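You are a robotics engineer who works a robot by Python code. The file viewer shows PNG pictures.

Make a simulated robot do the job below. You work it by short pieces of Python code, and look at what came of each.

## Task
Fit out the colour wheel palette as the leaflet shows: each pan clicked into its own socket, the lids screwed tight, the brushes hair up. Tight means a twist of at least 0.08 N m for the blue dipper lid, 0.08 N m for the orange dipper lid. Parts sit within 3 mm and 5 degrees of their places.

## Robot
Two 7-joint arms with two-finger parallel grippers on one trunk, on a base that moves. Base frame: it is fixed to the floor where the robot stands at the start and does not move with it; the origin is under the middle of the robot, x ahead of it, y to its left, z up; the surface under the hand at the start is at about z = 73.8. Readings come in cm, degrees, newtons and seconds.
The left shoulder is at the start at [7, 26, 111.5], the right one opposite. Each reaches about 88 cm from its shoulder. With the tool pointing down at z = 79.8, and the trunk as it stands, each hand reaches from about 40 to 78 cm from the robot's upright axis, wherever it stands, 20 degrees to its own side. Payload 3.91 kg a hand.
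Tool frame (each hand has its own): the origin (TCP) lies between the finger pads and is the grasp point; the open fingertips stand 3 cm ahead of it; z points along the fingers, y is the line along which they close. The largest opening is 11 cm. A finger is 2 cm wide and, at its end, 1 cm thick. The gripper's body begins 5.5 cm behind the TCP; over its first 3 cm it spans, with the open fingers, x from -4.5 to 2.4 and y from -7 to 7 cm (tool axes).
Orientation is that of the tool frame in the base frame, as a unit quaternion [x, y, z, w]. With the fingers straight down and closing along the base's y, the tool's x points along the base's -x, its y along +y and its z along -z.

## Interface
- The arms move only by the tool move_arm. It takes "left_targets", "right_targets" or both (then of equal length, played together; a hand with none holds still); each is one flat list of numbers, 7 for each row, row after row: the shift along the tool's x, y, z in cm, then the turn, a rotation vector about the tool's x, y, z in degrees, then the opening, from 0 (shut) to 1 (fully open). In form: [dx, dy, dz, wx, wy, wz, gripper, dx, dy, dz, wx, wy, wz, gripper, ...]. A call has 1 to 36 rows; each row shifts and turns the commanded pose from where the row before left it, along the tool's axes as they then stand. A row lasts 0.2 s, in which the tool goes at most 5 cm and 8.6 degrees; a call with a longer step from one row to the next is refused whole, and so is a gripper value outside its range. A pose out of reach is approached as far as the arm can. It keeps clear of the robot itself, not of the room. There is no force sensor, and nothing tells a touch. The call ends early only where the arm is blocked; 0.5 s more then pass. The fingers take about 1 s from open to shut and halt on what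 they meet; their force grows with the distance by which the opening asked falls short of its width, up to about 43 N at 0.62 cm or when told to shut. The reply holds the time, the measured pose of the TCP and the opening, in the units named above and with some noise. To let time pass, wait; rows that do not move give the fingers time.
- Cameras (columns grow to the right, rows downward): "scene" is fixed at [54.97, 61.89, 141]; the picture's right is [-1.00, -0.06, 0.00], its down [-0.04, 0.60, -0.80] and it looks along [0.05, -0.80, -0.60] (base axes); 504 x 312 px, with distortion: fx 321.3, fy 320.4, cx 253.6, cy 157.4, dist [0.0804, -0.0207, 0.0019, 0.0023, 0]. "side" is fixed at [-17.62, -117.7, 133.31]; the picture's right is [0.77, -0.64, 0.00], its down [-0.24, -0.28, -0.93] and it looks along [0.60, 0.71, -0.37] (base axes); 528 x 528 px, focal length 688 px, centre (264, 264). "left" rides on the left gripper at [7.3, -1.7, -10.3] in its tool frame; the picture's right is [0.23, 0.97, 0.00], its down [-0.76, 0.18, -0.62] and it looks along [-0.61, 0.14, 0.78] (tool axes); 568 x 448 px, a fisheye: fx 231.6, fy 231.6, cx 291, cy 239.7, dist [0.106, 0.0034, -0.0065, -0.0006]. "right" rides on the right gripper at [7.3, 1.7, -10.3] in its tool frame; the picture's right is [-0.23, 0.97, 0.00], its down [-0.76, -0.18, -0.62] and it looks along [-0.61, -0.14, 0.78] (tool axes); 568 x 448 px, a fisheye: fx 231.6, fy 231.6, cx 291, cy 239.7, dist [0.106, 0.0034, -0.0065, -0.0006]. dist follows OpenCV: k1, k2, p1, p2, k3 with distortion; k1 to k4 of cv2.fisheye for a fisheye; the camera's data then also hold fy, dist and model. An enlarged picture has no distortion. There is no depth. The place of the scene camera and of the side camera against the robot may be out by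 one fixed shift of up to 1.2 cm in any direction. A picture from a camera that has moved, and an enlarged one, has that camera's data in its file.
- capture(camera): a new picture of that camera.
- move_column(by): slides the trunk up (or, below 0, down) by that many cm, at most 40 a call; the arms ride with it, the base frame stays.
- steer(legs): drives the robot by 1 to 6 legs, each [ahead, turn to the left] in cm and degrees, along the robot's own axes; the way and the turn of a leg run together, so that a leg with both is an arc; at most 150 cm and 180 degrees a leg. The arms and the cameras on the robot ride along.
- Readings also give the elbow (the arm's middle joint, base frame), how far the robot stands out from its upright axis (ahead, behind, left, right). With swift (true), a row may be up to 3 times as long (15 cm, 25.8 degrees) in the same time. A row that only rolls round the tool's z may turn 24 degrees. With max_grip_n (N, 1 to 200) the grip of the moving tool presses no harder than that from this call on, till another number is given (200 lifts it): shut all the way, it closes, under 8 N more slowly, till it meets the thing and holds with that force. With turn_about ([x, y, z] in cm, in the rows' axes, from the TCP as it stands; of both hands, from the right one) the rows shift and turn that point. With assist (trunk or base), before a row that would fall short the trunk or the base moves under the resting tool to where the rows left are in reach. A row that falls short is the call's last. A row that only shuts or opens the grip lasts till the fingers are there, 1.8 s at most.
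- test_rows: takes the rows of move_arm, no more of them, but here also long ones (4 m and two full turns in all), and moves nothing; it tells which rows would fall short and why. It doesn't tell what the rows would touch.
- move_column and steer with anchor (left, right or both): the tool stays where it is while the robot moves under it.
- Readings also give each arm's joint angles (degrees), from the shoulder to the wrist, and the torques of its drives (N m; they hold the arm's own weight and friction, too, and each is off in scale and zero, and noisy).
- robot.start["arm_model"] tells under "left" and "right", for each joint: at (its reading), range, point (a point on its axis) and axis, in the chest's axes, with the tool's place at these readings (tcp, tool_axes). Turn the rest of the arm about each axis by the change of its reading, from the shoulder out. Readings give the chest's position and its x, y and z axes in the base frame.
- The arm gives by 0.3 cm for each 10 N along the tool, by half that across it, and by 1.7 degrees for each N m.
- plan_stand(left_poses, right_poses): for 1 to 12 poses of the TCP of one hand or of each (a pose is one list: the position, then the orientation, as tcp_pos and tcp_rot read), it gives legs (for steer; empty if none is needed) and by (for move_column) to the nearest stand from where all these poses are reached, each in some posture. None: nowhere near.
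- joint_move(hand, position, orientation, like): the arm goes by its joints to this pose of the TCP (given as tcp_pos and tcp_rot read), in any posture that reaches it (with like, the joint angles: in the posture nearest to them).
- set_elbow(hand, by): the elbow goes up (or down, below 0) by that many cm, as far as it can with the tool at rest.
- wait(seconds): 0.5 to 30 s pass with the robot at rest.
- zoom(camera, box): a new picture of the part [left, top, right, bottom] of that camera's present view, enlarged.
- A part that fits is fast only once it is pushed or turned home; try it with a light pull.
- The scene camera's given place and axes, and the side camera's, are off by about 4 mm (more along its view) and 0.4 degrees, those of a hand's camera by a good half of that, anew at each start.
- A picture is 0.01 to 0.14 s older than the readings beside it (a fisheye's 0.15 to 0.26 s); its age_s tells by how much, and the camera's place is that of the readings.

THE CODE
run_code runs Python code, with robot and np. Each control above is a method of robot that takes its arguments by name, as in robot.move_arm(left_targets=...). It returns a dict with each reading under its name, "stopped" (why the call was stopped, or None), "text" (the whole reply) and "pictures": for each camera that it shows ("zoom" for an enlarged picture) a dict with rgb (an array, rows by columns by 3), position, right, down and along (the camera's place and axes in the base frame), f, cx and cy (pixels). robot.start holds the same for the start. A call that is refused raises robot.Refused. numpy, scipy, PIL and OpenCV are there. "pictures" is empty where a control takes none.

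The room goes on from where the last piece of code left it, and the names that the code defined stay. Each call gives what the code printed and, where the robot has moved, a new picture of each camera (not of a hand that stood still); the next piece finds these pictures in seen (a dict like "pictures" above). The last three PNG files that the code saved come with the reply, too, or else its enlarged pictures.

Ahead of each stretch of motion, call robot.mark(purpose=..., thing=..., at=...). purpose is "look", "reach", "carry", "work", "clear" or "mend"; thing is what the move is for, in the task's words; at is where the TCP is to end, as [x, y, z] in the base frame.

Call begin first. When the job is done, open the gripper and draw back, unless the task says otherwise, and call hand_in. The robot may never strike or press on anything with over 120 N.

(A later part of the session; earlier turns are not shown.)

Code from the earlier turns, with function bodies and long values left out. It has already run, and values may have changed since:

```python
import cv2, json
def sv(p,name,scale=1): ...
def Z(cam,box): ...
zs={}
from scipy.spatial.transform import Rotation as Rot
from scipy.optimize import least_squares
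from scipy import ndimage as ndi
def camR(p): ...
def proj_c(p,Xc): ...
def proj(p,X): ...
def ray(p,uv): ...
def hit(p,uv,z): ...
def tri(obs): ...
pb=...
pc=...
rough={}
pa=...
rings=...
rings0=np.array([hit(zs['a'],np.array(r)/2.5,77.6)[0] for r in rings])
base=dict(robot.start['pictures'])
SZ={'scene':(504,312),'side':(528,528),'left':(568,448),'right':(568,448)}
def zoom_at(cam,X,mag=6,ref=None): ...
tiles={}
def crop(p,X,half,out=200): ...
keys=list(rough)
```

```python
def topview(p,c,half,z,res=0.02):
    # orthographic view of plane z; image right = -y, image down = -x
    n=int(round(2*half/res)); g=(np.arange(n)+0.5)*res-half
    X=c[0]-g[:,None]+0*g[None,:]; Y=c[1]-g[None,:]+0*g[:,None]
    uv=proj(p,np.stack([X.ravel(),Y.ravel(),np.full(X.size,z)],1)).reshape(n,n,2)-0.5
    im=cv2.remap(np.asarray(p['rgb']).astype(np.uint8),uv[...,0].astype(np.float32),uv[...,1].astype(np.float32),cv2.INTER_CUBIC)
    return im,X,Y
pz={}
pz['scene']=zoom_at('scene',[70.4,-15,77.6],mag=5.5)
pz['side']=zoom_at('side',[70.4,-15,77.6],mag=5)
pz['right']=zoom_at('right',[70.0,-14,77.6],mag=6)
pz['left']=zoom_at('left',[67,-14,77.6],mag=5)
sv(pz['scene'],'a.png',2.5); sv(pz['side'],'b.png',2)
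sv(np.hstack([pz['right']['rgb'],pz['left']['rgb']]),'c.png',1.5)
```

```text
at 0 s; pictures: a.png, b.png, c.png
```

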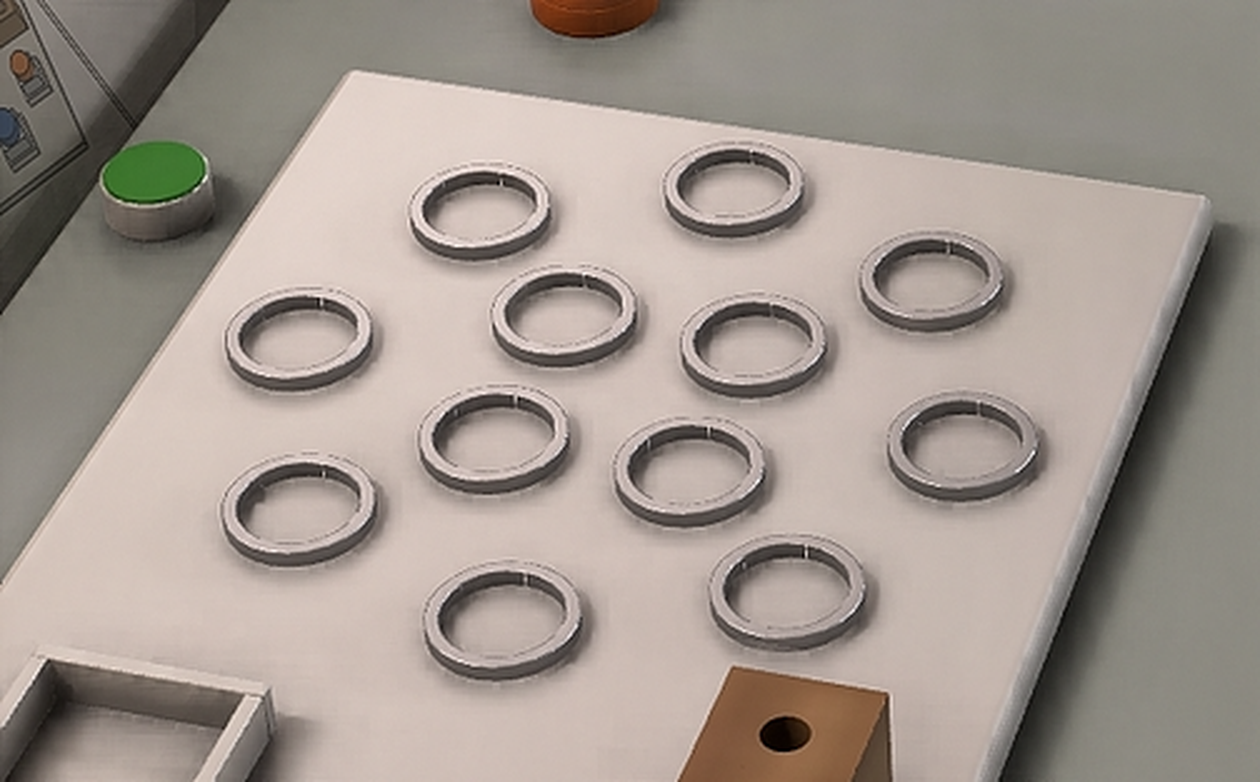

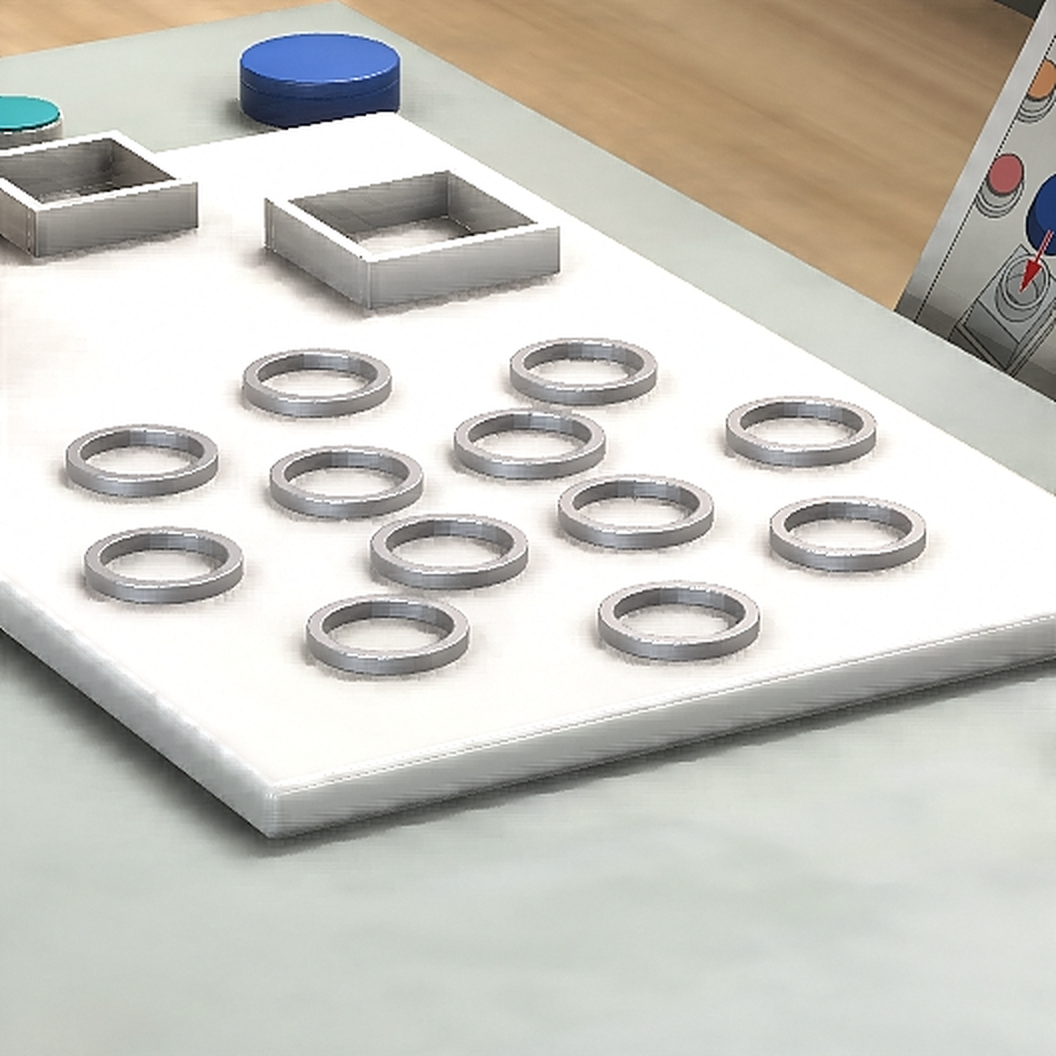

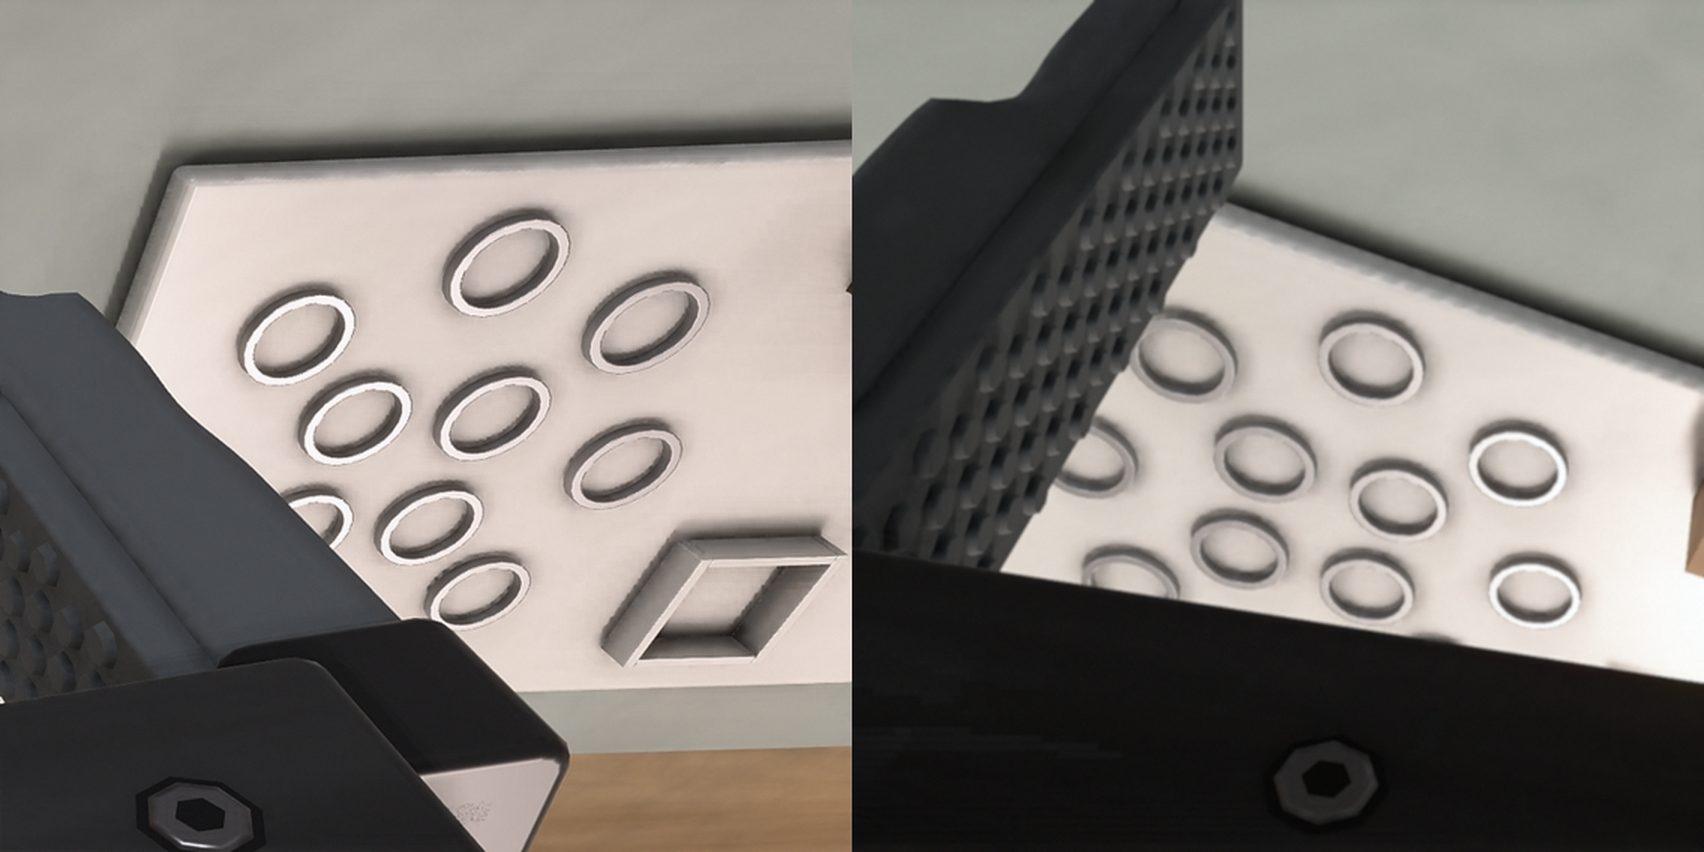

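```python
def samp(img,uv):
    uv=np.asarray(uv)
    co=[uv[...,1]-0.5,uv[...,0]-0.5]
    if img.ndim==2: return ndi.map_coordinates(img,co,order=1,mode='nearest')
    return np.stack([ndi.map_coordinates(img[...,c],co,order=1,mode='nearest') for c in range(img.shape[2])],-1)
def fitcirc(P,c0,r0=None,fs=0.02):
    if r0 is None:
        f=lambda v:np.hypot(P[:,0]-v[0],P[:,1]-v[1])-v[2]
        s=least_squares(f,[c0[0],c0[1],np.median(np.hypot(P[:,0]-c0[0],P[:,1]-c0[1]))],loss='cauchy',f_scale=fs)
    else:
        f=lambda v:np.hypot(P[:,0]-v[0],P[:,1]-v[1])-r0
        s=least_squares(f,[c0[0],c0[1]],loss='cauchy',f_scale=fs)
    return s.x,np.median(np.abs(s.fun)),np.mean(np.abs(s.fun)<2.5*fs)
def disc(p,c,z,seed=None,R=1.2,show=False):
    # coloured disc: find the blob near c, then the radial edges
    c=np.array(c[:2],float)
    im,X,Y=topview(p,c,3.0,z,0.03)
    f=cv2.GaussianBlur(im.astype(np.float32),(0,0),1)
    if seed is None:
        # the most uniform disc near the centre
        k=(np.hypot(*np.mgrid[-28:29,-28:29])<28).astype(np.float32);k/=k.sum()
        m=cv2.filter2D(f,-1,k); v=(cv2.filter2D(f*f,-1,k)-m*m).sum(2)
        v[np.hypot(X-c[0],Y-c[1])>1.6]=1e9
        i=np.unravel_index(v.argmin(),v.shape); c=np.array([X[i],Y[i]]); seed=m[i]
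    img=np.asarray(p['rgb']).astype(np.float32)
    for it in range(3):
        a=np.linspace(0,2*np.pi,120,endpoint=False); rr=np.arange(0.5*R,1.55*R if it==0 else 1.25*R,0.005)
        P=np.stack([c[0]+np.cos(a)[:,None]*rr,c[1]+np.sin(a)[:,None]*rr,np.full((120,len(rr)),z)],-1)
        S=samp(img,proj(p,P.reshape(-1,3)).reshape(120,-1,2))
        col=np.median(S[:,:30].reshape(-1,3),0)
        D=np.linalg.norm(S-col,axis=2)
        E=[]
        for j in range(120):
            top=np.percentile(D[j],90)
            i=np.argmax(D[j]>max(0.5*top,12))
            if i>0:E.append(P[j,i])
        E=np.array(E); v,med,fr=fitcirc(E,c); c=v[:2]
    return np.array([c[0],c[1],z]),v[2],med,fr,col
pans=['grey','tan','black','brown','green','teal','blue','purple','pink','red','orange','yellow']
obs=[]  # (picture, name, uv, sigma in cm)
for cam in ['scene','side','left','right']:
    for k in pans:
        if (cam,k) not in tiles: continue
        if (cam,k) in [('scene','pink'),('left','green'),('right','green'),('left','teal'),('left','yellow')]: continue
        p=tiles[cam,k]
        c0=rough[k]+(np.array([0.6,0.8,0]) if (cam in('left','right','side') and rough[k][1]>-30) else 0)
        if cam=='scene' and rough[k][1]<-30: c0=rough[k]+np.array([-0.7,-1.6,0])
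        c,r,med,fr,col=disc(p,c0,77.5)
        print(cam,k,c,round(r,3),round(med,3),round(fr,2),col)
        obs.append((p,k,proj(p,c)[0],fr))
```

```text
scene grey [ 53.762 -45.749  77.5  ] 1.209 0.009 0.92 [145.185 139.869 144.051]
scene tan [ 40.668 -62.034  77.5  ] 1.207 0.017 0.9 [216.365 170.27  117.144]
scene black [64.441 14.681 77.5  ] 1.237 0.012 1.0 [57.798 53.    52.137]
scene brown [59.338  4.984 77.5  ] 1.222 0.012 0.98 [122.856  71.709  56.   ]
scene green [ 83.11  -22.723  77.5  ] 1.227 0.014 0.84 [ 63.259 118.789  47.454]
scene teal [78.244 13.061 77.5  ] 1.216 0.005 1.0 [ 58.423 150.27  151.992]
scene blue [ 48.29  -46.711  77.5  ] 1.216 0.008 0.88 [ 59.414  83.329 179.483]
scene purple [ 59.084 -43.44   77.5  ] 1.213 0.013 0.86 [114.352  69.603 150.993]
scene red [55.067  0.892 77.5  ] 1.226 0.01 0.94 [209.709  55.     54.125]
scene orange [ 43.557 -55.072  77.5  ] 1.211 0.009 0.92 [233.058 114.811  47.272]
scene yellow [62.779 20.24  77.5  ] 1.222 0.007 0.97 [244.605 213.131  68.867]
side grey [ 54.533 -43.511  77.5  ] 1.188 0.009 0.93 [175.204 175.111 181.1  ]
side tan [ 41.665 -59.502  77.5  ] 1.209 0.009 0.93 [245.298 210.11  159.909]
side black [64.721 15.875 77.5  ] 1.232 0.02 0.84 [71.193 69.725 69.646]
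side brown [59.699  6.37  77.5  ] 1.207 0.022 0.82 [135.493  87.036  73.   ]
side green [ 83.502 -21.036  77.5  ] 1.204 0.008 0.96 [113.089 187.37   97.015]
side teal [80.821 12.466 77.5  ] 1.49 0.0 1.0 [219.578 221.957 210.937]
side blue [ 49.141 -44.412  77.5  ] 1.196 0.009 0.98 [103.831 123.067 219.23 ]
side purple [ 59.818 -41.269  77.5  ] 1.194 0.009 0.98 [150.151 113.229 189.199]
side pink [ 71.904 -42.573  77.5  ] 1.194 0.013 0.98 [254.695 174.684 220.211]
side red [55.544  2.415 77.5  ] 1.225 0.013 0.92 [227.582  72.88   72.723]
side orange [ 44.484 -52.642  77.5  ] 1.206 0.005 1.0 [254.833 155.989 101.559]
side yellow [63.061 21.403 77.5  ] 1.206 0.011 0.95 [254.871 239.     79.981]
left grey [ 54.849 -44.41   77.5  ] 1.195 0.01 0.96 [147.347 146.259 151.674]
left tan [ 41.655 -60.59   77.5  ] 1.217 0.019 0.88 [226.108 186.418 133.048]
left black [65.772 16.12  77.5  ] 1.219 0.01 0.83 [85.968 80.352 78.127]
left brown [60.655  6.434 77.5  ] 1.212 0.013 0.92 [122.817  87.321  76.155]
left blue [ 49.309 -45.251  77.5  ] 1.238 0.017 0.97 [ 70.     91.277 182.966]
left purple [ 60.144 -42.096  77.5  ] 1.249 0.018 0.88 [113.008  73.124 152.866]
left pink [ 72.453 -43.502  77.5  ] 1.209 0.005 0.99 [250.987 146.033 193.622]
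left red [56.308  2.364 77.5  ] 1.22 0.011 0.97 [219.989  89.101  86.558]
left orange [ 44.539 -53.619  77.5  ] 1.198 0.015 0.95 [232.987 126.027  65.155]
right grey [ 54.73  -43.522  77.5  ] 1.199 0.014 0.88 [151.263 145.902 150.585]
right tan [ 41.627 -59.721  77.5  ] 1.24 0.01 0.83 [221.479 176.045 123.   ]
right black [65.483 16.8   77.5  ] 1.257 0.022 0.96 [61.856 56.3   55.22 ]
right brown [60.381  7.164 77.5  ] 1.26 0.02 0.85 [125.092  74.79   58.759]
right teal [79.371 15.233 77.5  ] 1.208 0.013 0.96 [ 74.568 181.543 183.433]
right blue [ 49.241 -44.461  77.5  ] 1.23 0.01 1.0 [ 64.     85.281 178.639]
right purple [ 60.07  -41.261  77.5  ] 1.217 0.007 0.99 [133.521  86.617 170.262]
right pink [ 72.321 -42.55   77.5  ] 1.218 0.007 0.99 [249.115 145.    189.307]
right red [56.084  3.07  77.5  ] 1.241 0.018 0.98 [202.719  56.298  54.846]
right orange [ 44.513 -52.772  77.5  ] 1.235 0.005 1.0 [246.333 123.993  55.483]
right yellow [63.828 22.492 77.5  ] 1.179 0.023 0.77 [220.152 191.644  55.73 ]
at 0 s; pictures: none, as the robot has not moved
```

```python
obs=[o for o in obs if not (o[0]['cam']=='side' and o[1]=='teal')]
# socket names from the leaflet's view from above (block towards the robot, frames to the left)
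rnames=['blue','teal','green','yellow','orange','red','pink','purple','tan','grey','brown','black']
def gray(p): return np.asarray(p['rgb']).astype(np.float32).mean(2)
def ring_score(p,g,c,ri,ro,h,eps=0.035):
    d=np.array(c[:2])-p['position'][:2]; a0=np.arctan2(d[1],d[0])
    a=np.radians(np.linspace(-65,65,40))
    s=0
    for aa,r,z,sg in ((a0+a,ri,c[2],1),(a0+a*0.85,ri,c[2]-h,-1),(a0+np.pi+a,ro,c[2],-1),(a0+np.pi+a,ro,c[2]-h,1)):
        u=np.stack([np.cos(aa),np.sin(aa),0*aa],1); C=np.array([c[0],c[1],z])
        s+=sg*np.mean(samp(g,proj(p,C+u*(r+eps)))-samp(g,proj(p,C+u*(r-eps))))
    return s
from scipy.optimize import minimize
def ring_find(p,c,dims,search=0.9,step=0.06):
    g=cv2.GaussianBlur(gray(p),(0,0),1.0)
    best=(-1e9,None)
    for dx in np.arange(-search,search+1e-6,step):
        for dy in np.arange(-search,search+1e-6,step):
            cc=np.array(c)+[dx,dy,0]; s=ring_score(p,g,cc,*dims,eps=0.08)
            if s>best[0]: best=(s,cc)
    cc=best[1]
    o=minimize(lambda v:-ring_score(p,g,[v[0],v[1],c[2]],*dims),cc[:2],method='Nelder-Mead',options=dict(xatol=1e-3,fatol=1e-3,initial_simplex=cc[:2]+np.array([[0,0],[.04,0],[0,.04]])))
    return np.array([o.x[0],o.x[1],c[2]]),-o.fun
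offs={'scene':[0,0,0],'side':[0.6,1.6,0],'right':[1.0,2.1,0],'left':[1.2,1.4,0]}
for cam in ['scene','side','right']:
    p=pz[cam]; g=cv2.GaussianBlur(gray(p),(0,0),0.7)
    for i in (10,4):
        c,s=ring_find(p,rings0[i]+offs[cam],(1.35,1.72,0.4),step=0.1)
        v0=np.array([c[0],c[1],1.35,1.72,0.4])
        o=minimize(lambda v:-ring_score(p,g,[v[0],v[1],c[2]],*v[2:]),v0,method='Nelder-Mead',options=dict(xatol=1e-3,fatol=1e-3,initial_simplex=np.vstack([v0,v0+0.05*np.eye(5)])))
        print(cam,i,c,s,o.x,-o.fun)
ims=[topview(pz[cam],rings0[10]+offs[cam],2.5,77.6,0.0125)[0] for cam in offs]
sv(np.hstack(ims),'a.png')
```

```text
scene 10 [ 68.654 -12.51   77.6  ] 110.5220718383789 [ 68.662 -12.541   1.305   1.719   0.404] 154.91213989257812
scene 4 [66.015 -8.639 77.6  ] 101.96554565429688 [66.023 -8.655  1.315  1.718  0.392] 142.9805450439453
side 10 [ 69.386 -10.083  77.6  ] 70.29520416259766 [ 69.35  -10.168   1.393   1.601   0.385] 114.53772735595703
side 4 [66.757 -6.259 77.6  ] 61.340293884277344 [66.698 -6.359  1.394  1.595  0.379] 103.1849594116211
right 10 [69.874 -9.829 77.6  ] 127.47850036621094 [69.829 -9.864  1.385  1.651  0.593] 183.24058532714844
right 4 [67.209 -5.944 77.6  ] 111.2198715209961 [67.169 -6.005  1.401  1.631  0.557] 154.8667755126953
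at 0 s; pictures: a.png
```

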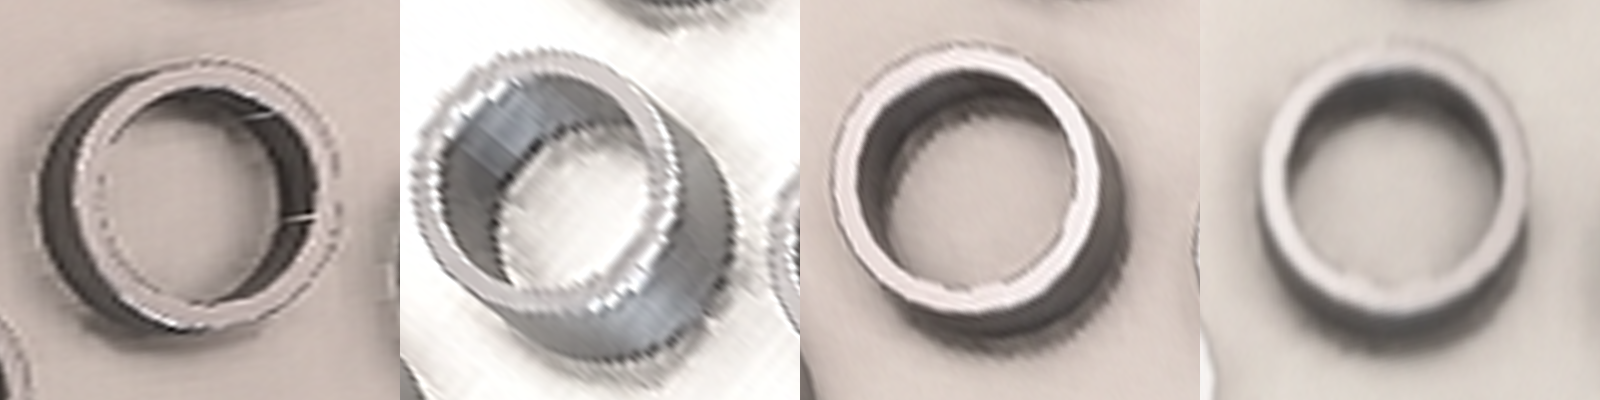

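```python
def ring_score(p,g,c,ri,ro,h=0.4,eps=0.035):
    d=np.array(c[:2])-p['position'][:2]; a0=np.arctan2(d[1],d[0])
    a=np.radians(np.linspace(-85,85,60))
    s=0
    for aa,r,z,sg in ((a0+a,ri,c[2],1),(a0+np.pi+a,ro,c[2],-1)):
        u=np.stack([np.cos(aa),np.sin(aa),0*aa],1); C=np.array([c[0],c[1],z])
        v=sg*(samp(g,proj(p,C+u*(r+eps)))-samp(g,proj(p,C+u*(r-eps))))
        s+=np.mean(np.sign(v)*np.sqrt(np.abs(v)+4)-np.sign(v)*2)
    return s
for cam in ['scene','side','right','left']:
    p=pz[cam]; g=cv2.GaussianBlur(gray(p),(0,0),0.7)
    for i in (10,4,5):
        c,s=ring_find(p,rings0[i]+offs[cam],(1.36,1.66,0.4),step=0.1)
        v0=np.array([c[0],c[1],1.36,1.66])
        o=minimize(lambda v:-ring_score(p,g,[v[0],v[1],c[2]],*v[2:]),v0,method='Nelder-Mead',options=dict(xatol=1e-3,fatol=1e-3,initial_simplex=np.vstack([v0,v0+0.05*np.eye(4)])))
        print(cam,i,c,round(s,2),o.x,round(-o.fun,2))
```

```text
scene 10 [ 68.644 -12.468  77.6  ] 8.68 [ 68.645 -12.454   1.37    1.651] 10.43
scene 4 [66.005 -8.596 77.6  ] 8.24 [66.005 -8.598  1.36   1.663] 9.96
scene 5 [71.952 -7.332 77.6  ] 9.09 [71.953 -7.319  1.372  1.654] 10.92
side 10 [ 69.391 -10.139  77.6  ] 5.25 [ 69.359 -10.17    1.38    1.608] 7.64
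side 4 [66.738 -6.328 77.6  ] 4.38 [66.705 -6.368  1.382  1.601] 6.75
side 5 [72.628 -5.107 77.6  ] 4.3 [72.584 -5.158  1.381  1.597] 6.56
right 10 [69.855 -9.855 77.6  ] 11.42 [69.834 -9.877  1.39   1.641] 13.3
right 4 [67.202 -5.971 77.6  ] 10.2 [67.19  -5.993  1.386  1.647] 11.88
right 5 [73.185 -4.731 77.6  ] 9.55 [73.164 -4.757  1.392  1.638] 11.28
left 10 [ 70.076 -10.911  77.6  ] 9.16 [ 70.062 -10.91    1.377   1.655] 10.13
left 4 [67.442 -7.009 77.6  ] 10.52 [67.412 -7.006  1.383  1.645] 11.57
left 5 [73.434 -5.788 77.6  ] 9.64 [73.397 -5.783  1.389  1.635] 10.67
at 0 s; pictures: none, as the robot has not moved
```

```python
for cam in ['left','right']:
    print(np.array([np.r_[tiles[cam,k]['position'],tiles[cam,k]['along']] for k in keys[:5]]))
vis={'scene':range(12),'side':range(12),'right':[2,3,4,5,6,9,10,11],'left':[3,4,5,10,11,9]}
offs={'scene':[0.04,-0.07,0],'side':[0.75,2.2,0],'right':[1.23,2.5,0],'left':[1.46,1.47,0]}
for cam in vis:
    for i in vis[cam]:
        c,s=ring_find(pz[cam],rings0[i]+offs[cam],(1.38,1.64 if cam!='side' else 1.605,0.4),search=0.4,step=0.08)
        print(cam,rnames[i],c,round(s,1))
        obs.append((pz[cam],'S'+rnames[i],proj(pz[cam],c)[0],1))
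```

```text
[[ 31.23   -4.19  118.17    0.606   0.14   -0.783]
 [ 31.23   -4.19  118.17    0.606   0.14   -0.783]
 [ 31.23   -4.19  118.17    0.606   0.14   -0.783]
 [ 31.23   -4.19  118.17    0.606   0.14   -0.783]
 [ 31.23   -4.19  118.17    0.606   0.14   -0.783]]
[[ 36.11  -44.32  118.58    0.608  -0.141  -0.781]
 [ 36.11  -44.32  118.58    0.608  -0.141  -0.781]
 [ 36.11  -44.32  118.58    0.608  -0.141  -0.781]
 [ 36.11  -44.32  118.58    0.608  -0.141  -0.781]
 [ 36.11  -44.32  118.58    0.608  -0.141  -0.781]]
scene blue [ 74.946 -21.684  77.6  ] 9.4
scene teal [ 69.001 -22.951  77.6  ] 8.5
scene green [ 63.915 -19.621  77.6  ] 7.5
scene yellow [ 62.669 -13.665  77.6  ] 7.4
scene orange [66.005 -8.566 77.6  ] 8.2
scene red [71.946 -7.304 77.6  ] 9.1
scene pink [ 77.025 -10.624  77.6  ] 9.3
scene purple [ 78.268 -16.576  77.6  ] 9.2
scene tan [ 72.311 -17.822  77.6  ] 9.1
scene grey [ 67.786 -16.975  77.6  ] 8.5
scene brown [ 68.64  -12.437  77.6  ] 8.7
scene black [ 73.165 -13.283  77.6  ] 9.3
side blue [ 75.671 -19.304  77.6  ] 7.7
side teal [ 69.797 -20.508  77.6  ] 8.0
side green [ 64.732 -17.22   77.6  ] 7.4
side yellow [ 63.454 -11.356  77.6  ] 5.9
side orange [66.705 -6.374 77.6  ] 5.2
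side red [72.588 -5.165 77.6  ] 5.1
side pink [77.652 -8.445 77.6  ] 5.7
side purple [ 78.93  -14.301  77.6  ] 6.6
side tan [ 73.029 -15.49   77.6  ] 7.0
side grey [ 68.544 -14.628  77.6  ] 6.8
side brown [ 69.355 -10.176  77.6  ] 6.0
side black [ 73.835 -11.039  77.6  ] 6.0
right green [ 65.078 -17.062  77.6  ] 12.6
right yellow [ 63.838 -11.089  77.6  ] 12.0
right orange [67.186 -5.994 77.6  ] 10.3
right red [73.168 -4.752 77.6  ] 9.7
right pink [78.269 -8.09  77.6  ] 10.4
right grey [ 68.968 -14.416  77.6  ] 12.2
right brown [69.836 -9.874 77.6  ] 11.6
right black [ 74.385 -10.736  77.6  ] 11.2
left yellow [ 64.033 -12.1    77.6  ] 9.4
left orange [67.412 -7.006 77.6  ] 10.6
left red [73.406 -5.784 77.6  ] 9.7
left brown [ 70.049 -10.907  77.6  ] 9.2
left black [ 74.6   -11.787  77.6  ] 8.1
left grey [ 69.151 -15.45   77.6  ] 7.4
at 0 s; pictures: none, as the robot has not moved
```

```python
CORR={c:np.zeros(6) for c in ['scene','side','left','right']}
def corr(p,v=None):
    v=CORR[p['cam']] if v is None else v
    R=camR(p); q=dict(p)
    q['position']=np.array(p['position'])+R@v[:3]
    R2=R@Rot.from_rotvec(np.radians(v[3:])).as_matrix()
    q['right'],q['down'],q['along']=R2.T
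    return q
def BA(obs,verbose=True):
    names=sorted(set(o[1] for o in obs))
    cams=['scene','side','left','right']
    x0=[np.zeros(24),np.zeros(3),[78.0,78.2]]
    for n in names:
        o=[o for o in obs if o[1]==n][0]; x0.append(hit(o[0],o[2],77.6)[0][:2])
    x0=np.concatenate(x0)
    Rs=[camR(o[0]) for o in obs]
    def un(x):
        C={c:x[6*i:6*i+6].copy() for i,c in enumerate(cams)}
        for c in('scene','side'): C[c][:3]+=camR(base[c]).T@x[24:27]
        P={n:np.r_[x[29+2*i:31+2*i],x[28] if n[0]=='S' else x[27]] for i,n in enumerate(names)}
        return C,P
    def f(x):
        C,P=un(x); r=[]
        dR={c:Rot.from_rotvec(np.radians(C[c][3:])).as_matrix() for c in cams}
        for (p,n,uv,w),R in zip(obs,Rs):
            c=p['cam']; Xc=((P[n]-p['position'])@R-C[c][:3])@dR[c]
            d=np.array([(uv[0]-p['cx'])/p['f'],(uv[1]-p['cy'])/p['f'],1]); d/=np.linalg.norm(d)
            r.append(np.cross(Xc,d)/0.025)
        for i,c in enumerate(cams):
            s=np.array([.25,.25,.4,.25,.25,.25])*(1 if i<2 else 0.6)
            r.append(x[6*i:6*i+6]/s)
        r.append(x[24:27]/0.6)
        return np.concatenate(r)
    s=least_squares(f,x0,loss='soft_l1',f_scale=2)
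    C,P=un(s.x)
    cov=np.linalg.inv(s.jac.T@s.jac)
    if verbose:
        print('cams',s.x[:24].reshape(4,6),'shift',s.x[24:27],'z',s.x[27:29],np.sqrt(np.diag(cov))[27:33])
        e=np.linalg.norm(s.fun[:3*len(obs)].reshape(-1,3),axis=1)*0.025
        print('rms',np.sqrt((e**2).mean()),[(o[0]['cam'],o[1],round(x,3)) for o,x in zip(obs,e) if x>0.06])
    return C,P
C,P=BA(obs); CORR.update(C)
for k,v in P.items(): print(k,v)
```

```text
cams [[-0.148 -0.079 -0.081 -0.071 -0.073  0.182]
 [-0.126  0.099  0.156  0.27   0.077  0.097]
 [ 0.005 -0.063 -0.049  0.015  0.162 -0.108]
 [-0.011  0.055 -0.004  0.086  0.036  0.016]] shift [ 0.375  0.499 -0.183] z [78.222 78.519] [0.181 0.181 0.174 0.127 0.176 0.128]
rms 0.01149662435350432 []
Sblack [ 73.521 -11.45   78.519]
Sblue [ 75.262 -19.7    78.519]
Sbrown [ 69.074 -10.604  78.519]
Sgreen [ 64.423 -17.636  78.519]
Sgrey [ 68.223 -15.049  78.519]
Sorange [66.487 -6.801 78.519]
Spink [77.327 -8.86  78.519]
Spurple [ 78.542 -14.706  78.519]
Sred [72.336 -5.588 78.519]
Stan [ 72.675 -15.902  78.519]
Steal [ 69.414 -20.918  78.519]
Syellow [ 63.206 -11.79   78.519]
black [64.996 15.891 78.222]
blue [ 49.012 -44.427  78.222]
brown [59.957  6.362 78.222]
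green [ 83.395 -21.044  78.222]
grey [ 54.403 -43.518  78.222]
orange [ 44.352 -52.609  78.222]
pink [ 71.662 -42.563  78.222]
purple [ 59.641 -41.284  78.222]
red [55.736  2.347 78.222]
tan [ 41.519 -59.431  78.222]
teal [78.63  14.268 78.222]
yellow [63.357 21.413 78.222]
at 0 s; pictures: none, as the robot has not moved
```

```python
fz={}
for cam in ['scene','side','right']:
    fz[cam,'fr']=zoom_at(cam,[78,3,79],mag=6)
    fz[cam,'blk']=zoom_at(cam,[65.5,3.5,80.5],mag=6)
fz['left','blk']=zoom_at('left',[65.5,3.5,80.5],mag=6)
sv(np.vstack([fz['scene','fr']['rgb'],fz['scene','blk']['rgb']]),'a.png',2)
sv(np.hstack([fz['side','fr']['rgb'],fz['side','blk']['rgb']]),'b.png',1.5)
sv(np.hstack([fz['right','fr']['rgb'],fz['left','blk']['rgb']]),'c.png',1.5)
print([v['rgb'].shape for v in fz.values()])
```

```text
[(313, 504, 3), (313, 504, 3), (528, 528, 3), (528, 528, 3), (568, 568, 3), (568, 568, 3), (568, 568, 3)]
at 0 s; pictures: a.png, b.png, c.png
```

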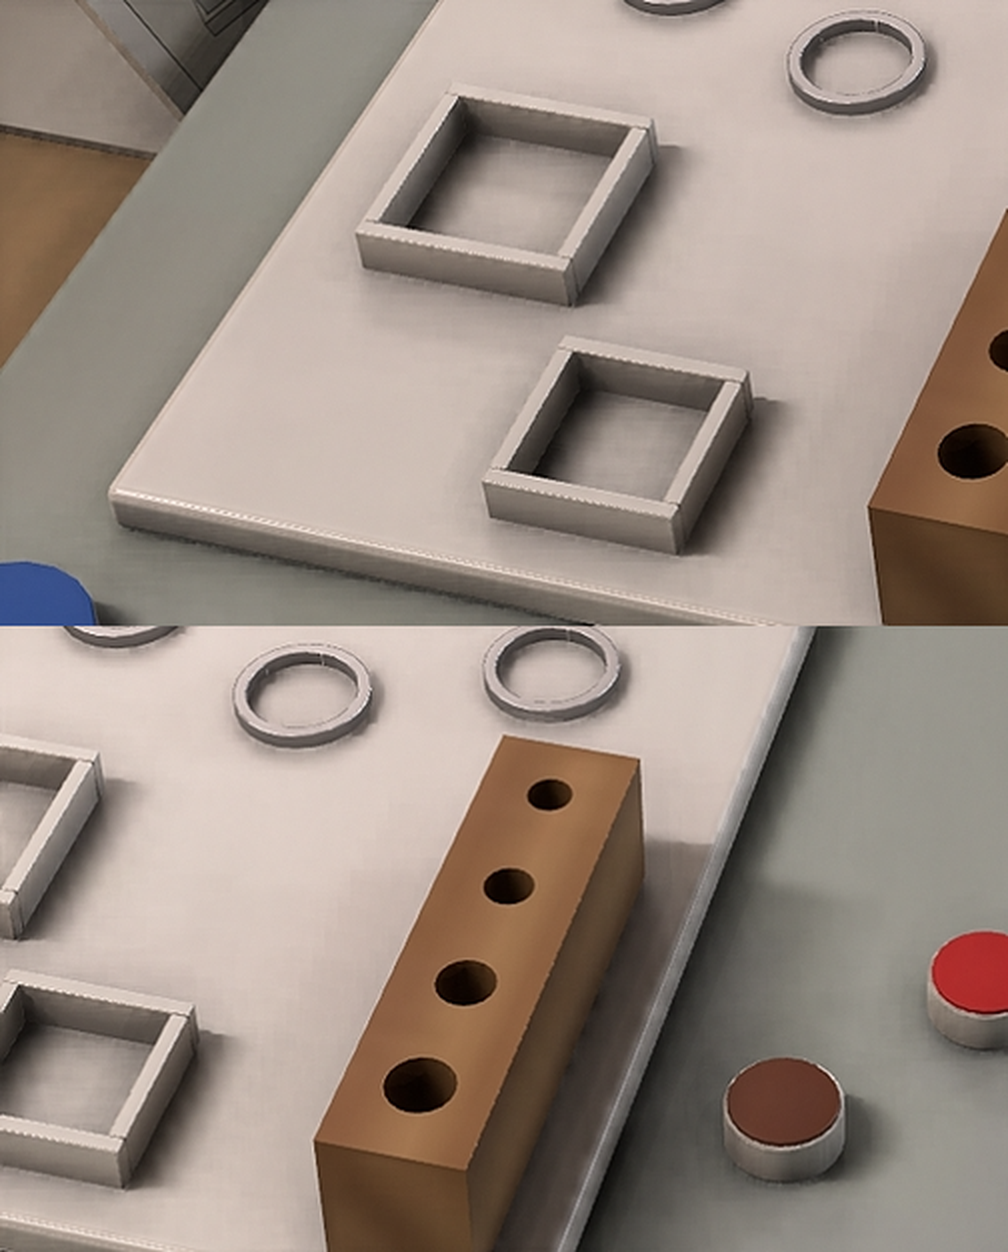

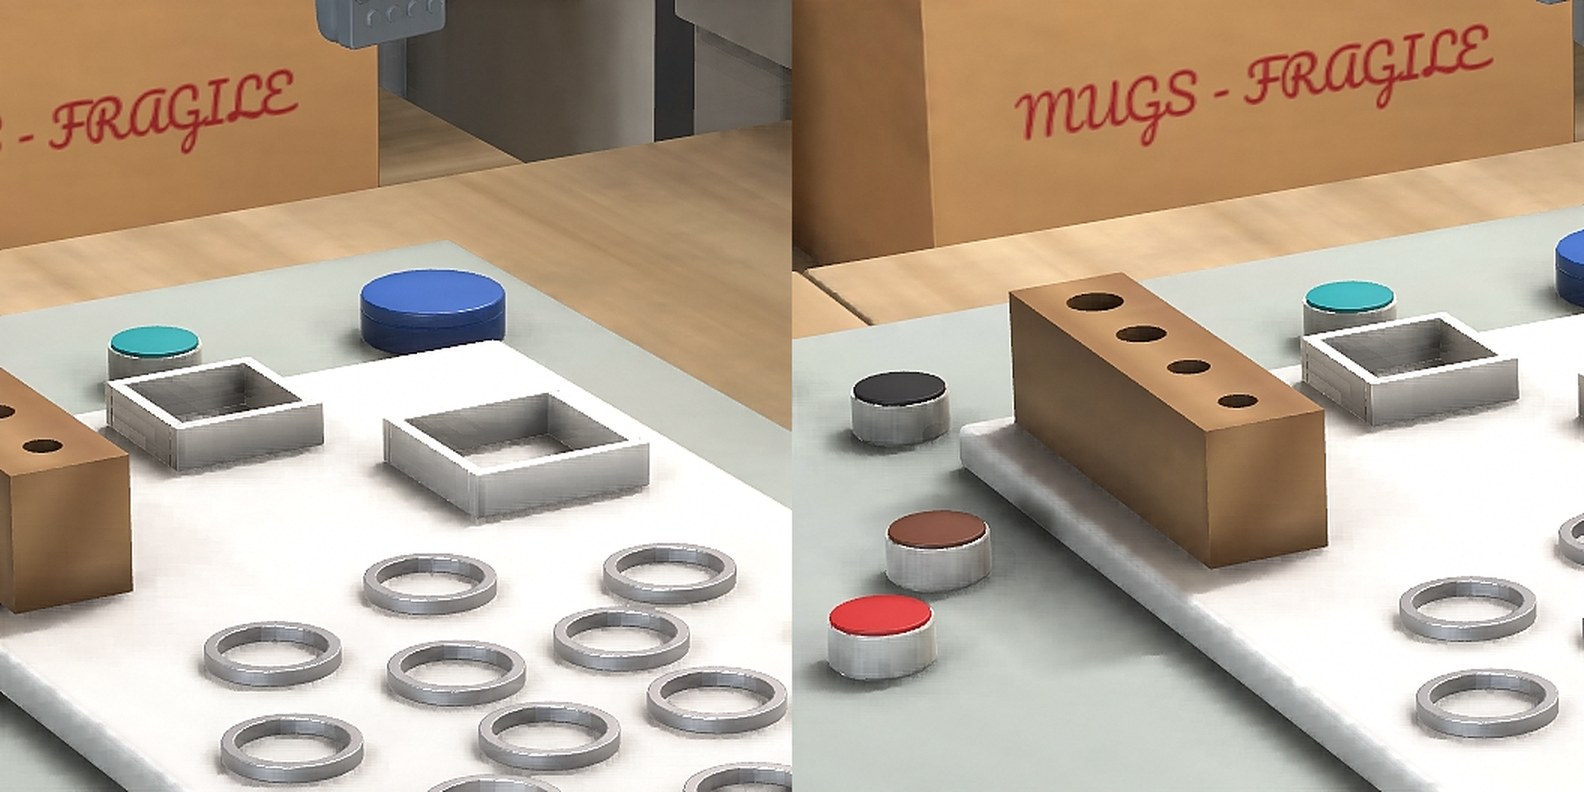

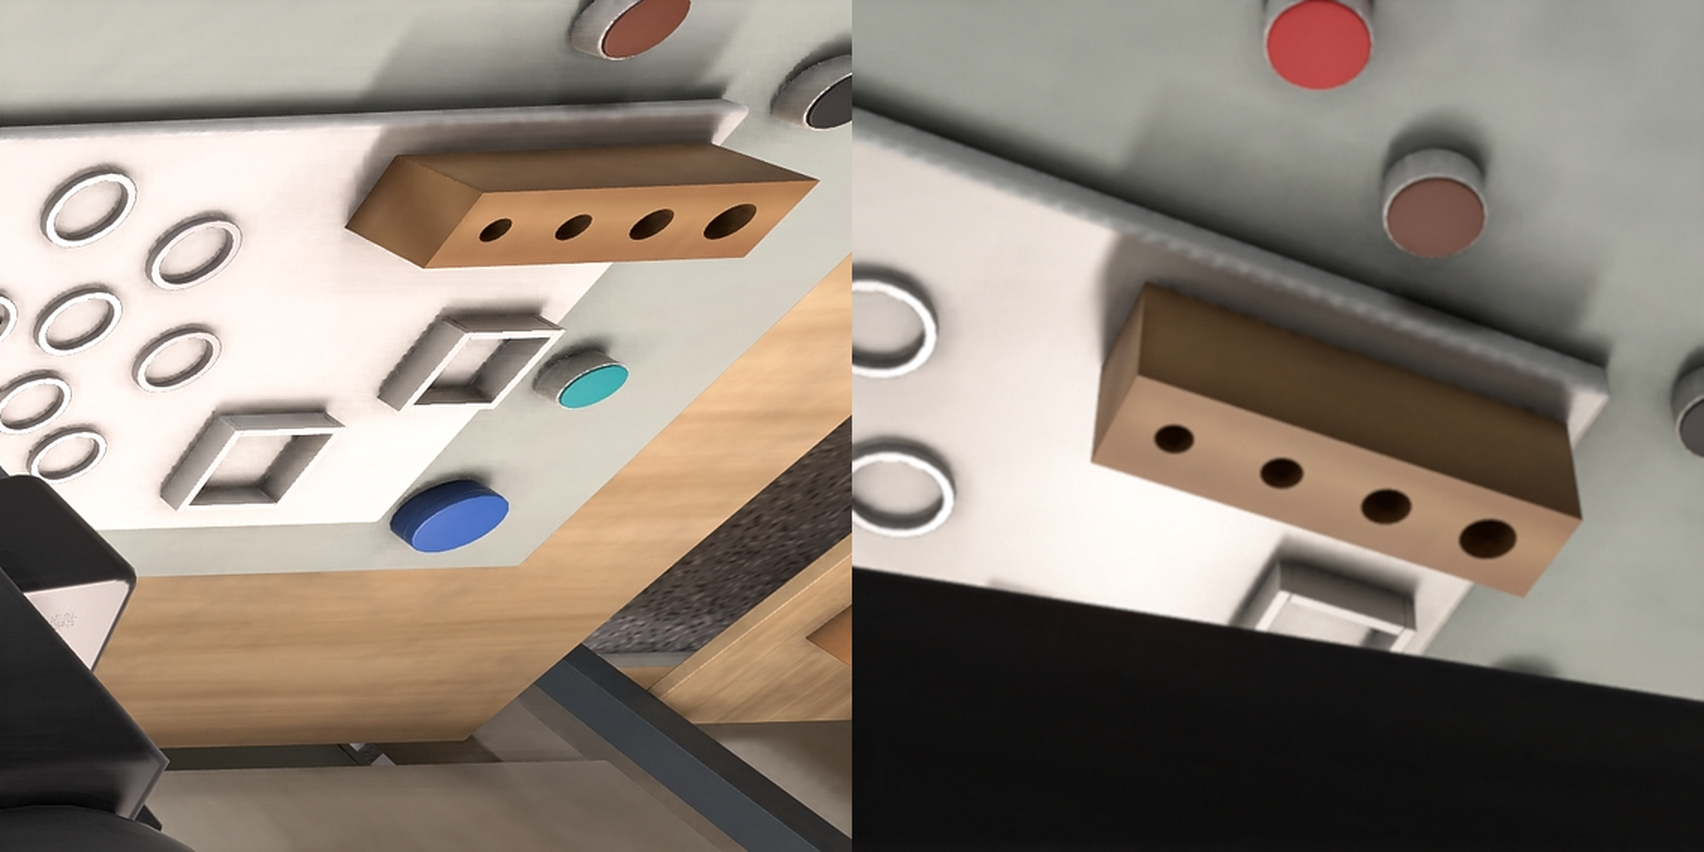

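```python
def T(*a):
    X,e=tri([(corr(p),np.array(uv,float)) for p,uv in a]); return X,np.round(e,3)
A=fz['scene','fr'];B=fz['scene','blk'];Cc=fz['side','fr'];D=fz['side','blk'];E=fz['right','fr'];F=fz['left','blk']
a=lambda u,v:(A,(u/2,v/2)); b=lambda u,v:(B,(u/2,(v-626)/2)); c=lambda u,v:(Cc,(u/1.5,v/1.5)); d=lambda u,v:(D,((u-792)/1.5,v/1.5)); e=lambda u,v:(E,(u/1.5,v/1.5)); f_=lambda u,v:(F,((u-852)/1.5,v/1.5))
holes=[T(b(550,795),d(1238,401),e(496,230),f_(1174,439)),T(b(509,886),d(1189,367),e(573,227),f_(1281,473)),T(b(466,983),d(1141,334),e(651,224),f_(1386,506)),T(b(420,1085),d(1095,302),e(730,221),f_(1488,539))]
for h in holes: print('hole',h)
print('blk top',T(b(639,759),d(1206,431),e(483,193),f_(1139,374)),T(b(503,736),d(1325,411),e(424,268),f_(1092,461)),T(b(314,1141),d(1124,273),e(745,256),f_(1524,597)),T(b(467,1169),d(1009,291),e(819,181),f_(1581,518)))
print('blk bottom',T(d(1212,568),e(399,156),f_(1147,284)))
print('L frame outer top',T(a(652,119),c(476,474),e(233,429)),T(a(449,84),c(649,441),e(177,510)),T(a(571,263),c(384,420),e(344,425)),T(a(356,232),e(277,505)))
print('L frame bottom',T(a(654,163),c(478,520)))
print('S frame outer top',T(a(747,372),c(176,431),e(466,333)),T(a(561,337),c(323,404),e(400,410)),T(a(678,516),c(106,383),e(564,329)),T(a(483,482),c(250,358),e(490,407)))
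zb=dict(zs['b'],cam='right'); zc=dict(zs['c'],cam='side')
r_=lambda u,v:(zb,(u/2,v/2)); s_=lambda u,v:(zc,(u/2,v/2))
br={'red':((328,691),(611,589),(675,679),(354,411)),'blue':((316,776),(739,571),(665,765),(454,386)),'green':((316,853),(854,545),(667,842),(544,353)),'black':((312,922),(971,522),(665,912),(635,325))}
for k,v in br.items(): print(k,T(r_(*v[0]),s_(*v[1])),T(r_(*v[2]),s_(*v[3])))
print('mat corner',T(r_(47,174),s_(229,898)))
for h,(r0) in zip(holes,[.5,.55,.62,.7]):
    for p in (B,F,E):
        print(disc(corr(p),h[0],h[0][2],seed=1,R=r0)[:4])
```

```text
hole (array([65.443,  1.018, 81.775]), array([0.005, 0.003, 0.007, 0.002]))
hole (array([65.984,  3.854, 81.769]), array([0.012, 0.012, 0.016, 0.002]))
hole (array([66.524,  6.714, 81.762]), array([0.013, 0.019, 0.019, 0.005]))
hole (array([67.073,  9.575, 81.765]), array([0.017, 0.011, 0.023, 0.003]))
blk top (array([63.591, -0.235, 81.757]), array([0.026, 0.015, 0.018, 0.04 ])) (array([66.714, -0.831, 81.732]), array([0.024, 0.017, 0.012, 0.026])) (array([68.996, 11.142, 81.742]), array([0.001, 0.049, 0.042, 0.008])) (array([65.847, 11.687, 81.767]), array([0.012, 0.032, 0.034, 0.039]))
blk bottom (array([63.648, -0.183, 78.199]), array([0.024, 0.029, 0.011]))
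L frame outer top (array([76.486, -2.362, 79.31 ]), array([0.054, 0.09 , 0.111])) (array([81.498, -3.228, 79.329]), array([0.054, 0.037, 0.082])) (array([77.292,  2.447, 79.367]), array([0.052, 0.01 , 0.051])) (array([82.391,  1.628, 79.204]), array([0.072, 0.072]))
L frame bottom (array([76.612, -2.205, 78.07 ]), array([0.007, 0.007]))
S frame outer top (array([72.782,  5.42 , 79.319]), array([0.036, 0.031, 0.005])) (array([76.992,  4.652, 79.305]), array([0.081, 0.008, 0.076])) (array([73.486,  9.491, 79.354]), array([0.026, 0.032, 0.028])) (array([77.748,  8.763, 79.275]), array([0.017, 0.061, 0.065]))
red (array([ 58.563, -59.105,  78.126]), array([0.033, 0.033])) (array([ 61.396, -44.393,  78.112]), array([0.041, 0.041]))
blue (array([ 62.733, -61.207,  78.177]), array([0.048, 0.048])) (array([ 65.716, -45.524,  78.195]), array([0.024, 0.024]))
green (array([ 67.019, -62.789,  78.292]), array([0.053, 0.053])) (array([ 70.108, -46.162,  78.408]), array([0.063, 0.063]))
black (array([ 71.266, -64.579,  78.398]), array([0.081, 0.081])) (array([ 74.558, -46.986,  78.511]), array([0.085, 0.085]))
mat corner (array([ 38.157, -61.772,  76.653]), array([0.012, 0.012]))
(array([65.456,  1.015, 81.775]), np.float64(0.49118538876330553), np.float64(0.0037631628284219565), np.float64(1.0))
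(array([65.444,  1.026, 81.775]), np.float64(0.4780053939930095), np.float64(0.0022305077252537664), np.float64(1.0))
(array([65.449,  1.004, 81.775]), np.float64(0.487116196110653), np.float64(0.0026453759327605963), np.float64(1.0))
(array([66.001,  3.862, 81.769]), np.float64(0.539313836816881), np.float64(0.004323823333673926), np.float64(1.0))
(array([65.991,  3.876, 81.769]), np.float64(0.5279548299903208), np.float64(0.002363069465294798), np.float64(1.0))
(array([65.996,  3.859, 81.769]), np.float64(0.5381742165181791), np.float64(0.0031510149725658687), np.float64(1.0))
(array([66.544,  6.713, 81.762]), np.float64(0.6405307506647957), np.float64(0.004654430674782162), np.float64(1.0))
(array([66.541,  6.726, 81.762]), np.float64(0.6249182917126613), np.float64(0.00480457141282814), np.float64(1.0))
(array([66.548,  6.718, 81.762]), np.float64(0.636362489937521), np.float64(0.003660138264532431), np.float64(1.0))
(array([67.087,  9.573, 81.765]), np.float64(0.7397846070105348), np.float64(0.004823834249809644), np.float64(1.0))
(array([67.083,  9.574, 81.765]), np.float64(0.7238386531256755), np.float64(0.0035586832210915964), np.float64(1.0))
(array([67.089,  9.564, 81.765]), np.float64(0.7356709782917176), np.float64(0.004280646432885948), np.float64(1.0))
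at 0 s; pictures: none, as the robot has not moved
```

```python
fz['right','br']=zoom_at('right',[68,-50,79],mag=6)
fz['side','br']=zoom_at('side',[68,-52,79],mag=4)
fz['scene','br']=zoom_at('scene',[68,-50,79],mag=6)
sv(fz['right','br'],'a.png',2); sv(fz['side','br'],'b.png',2); sv(fz['scene','br'],'c.png',2.5)
```

```text
at 0 s; pictures: a.png, b.png, c.png
```

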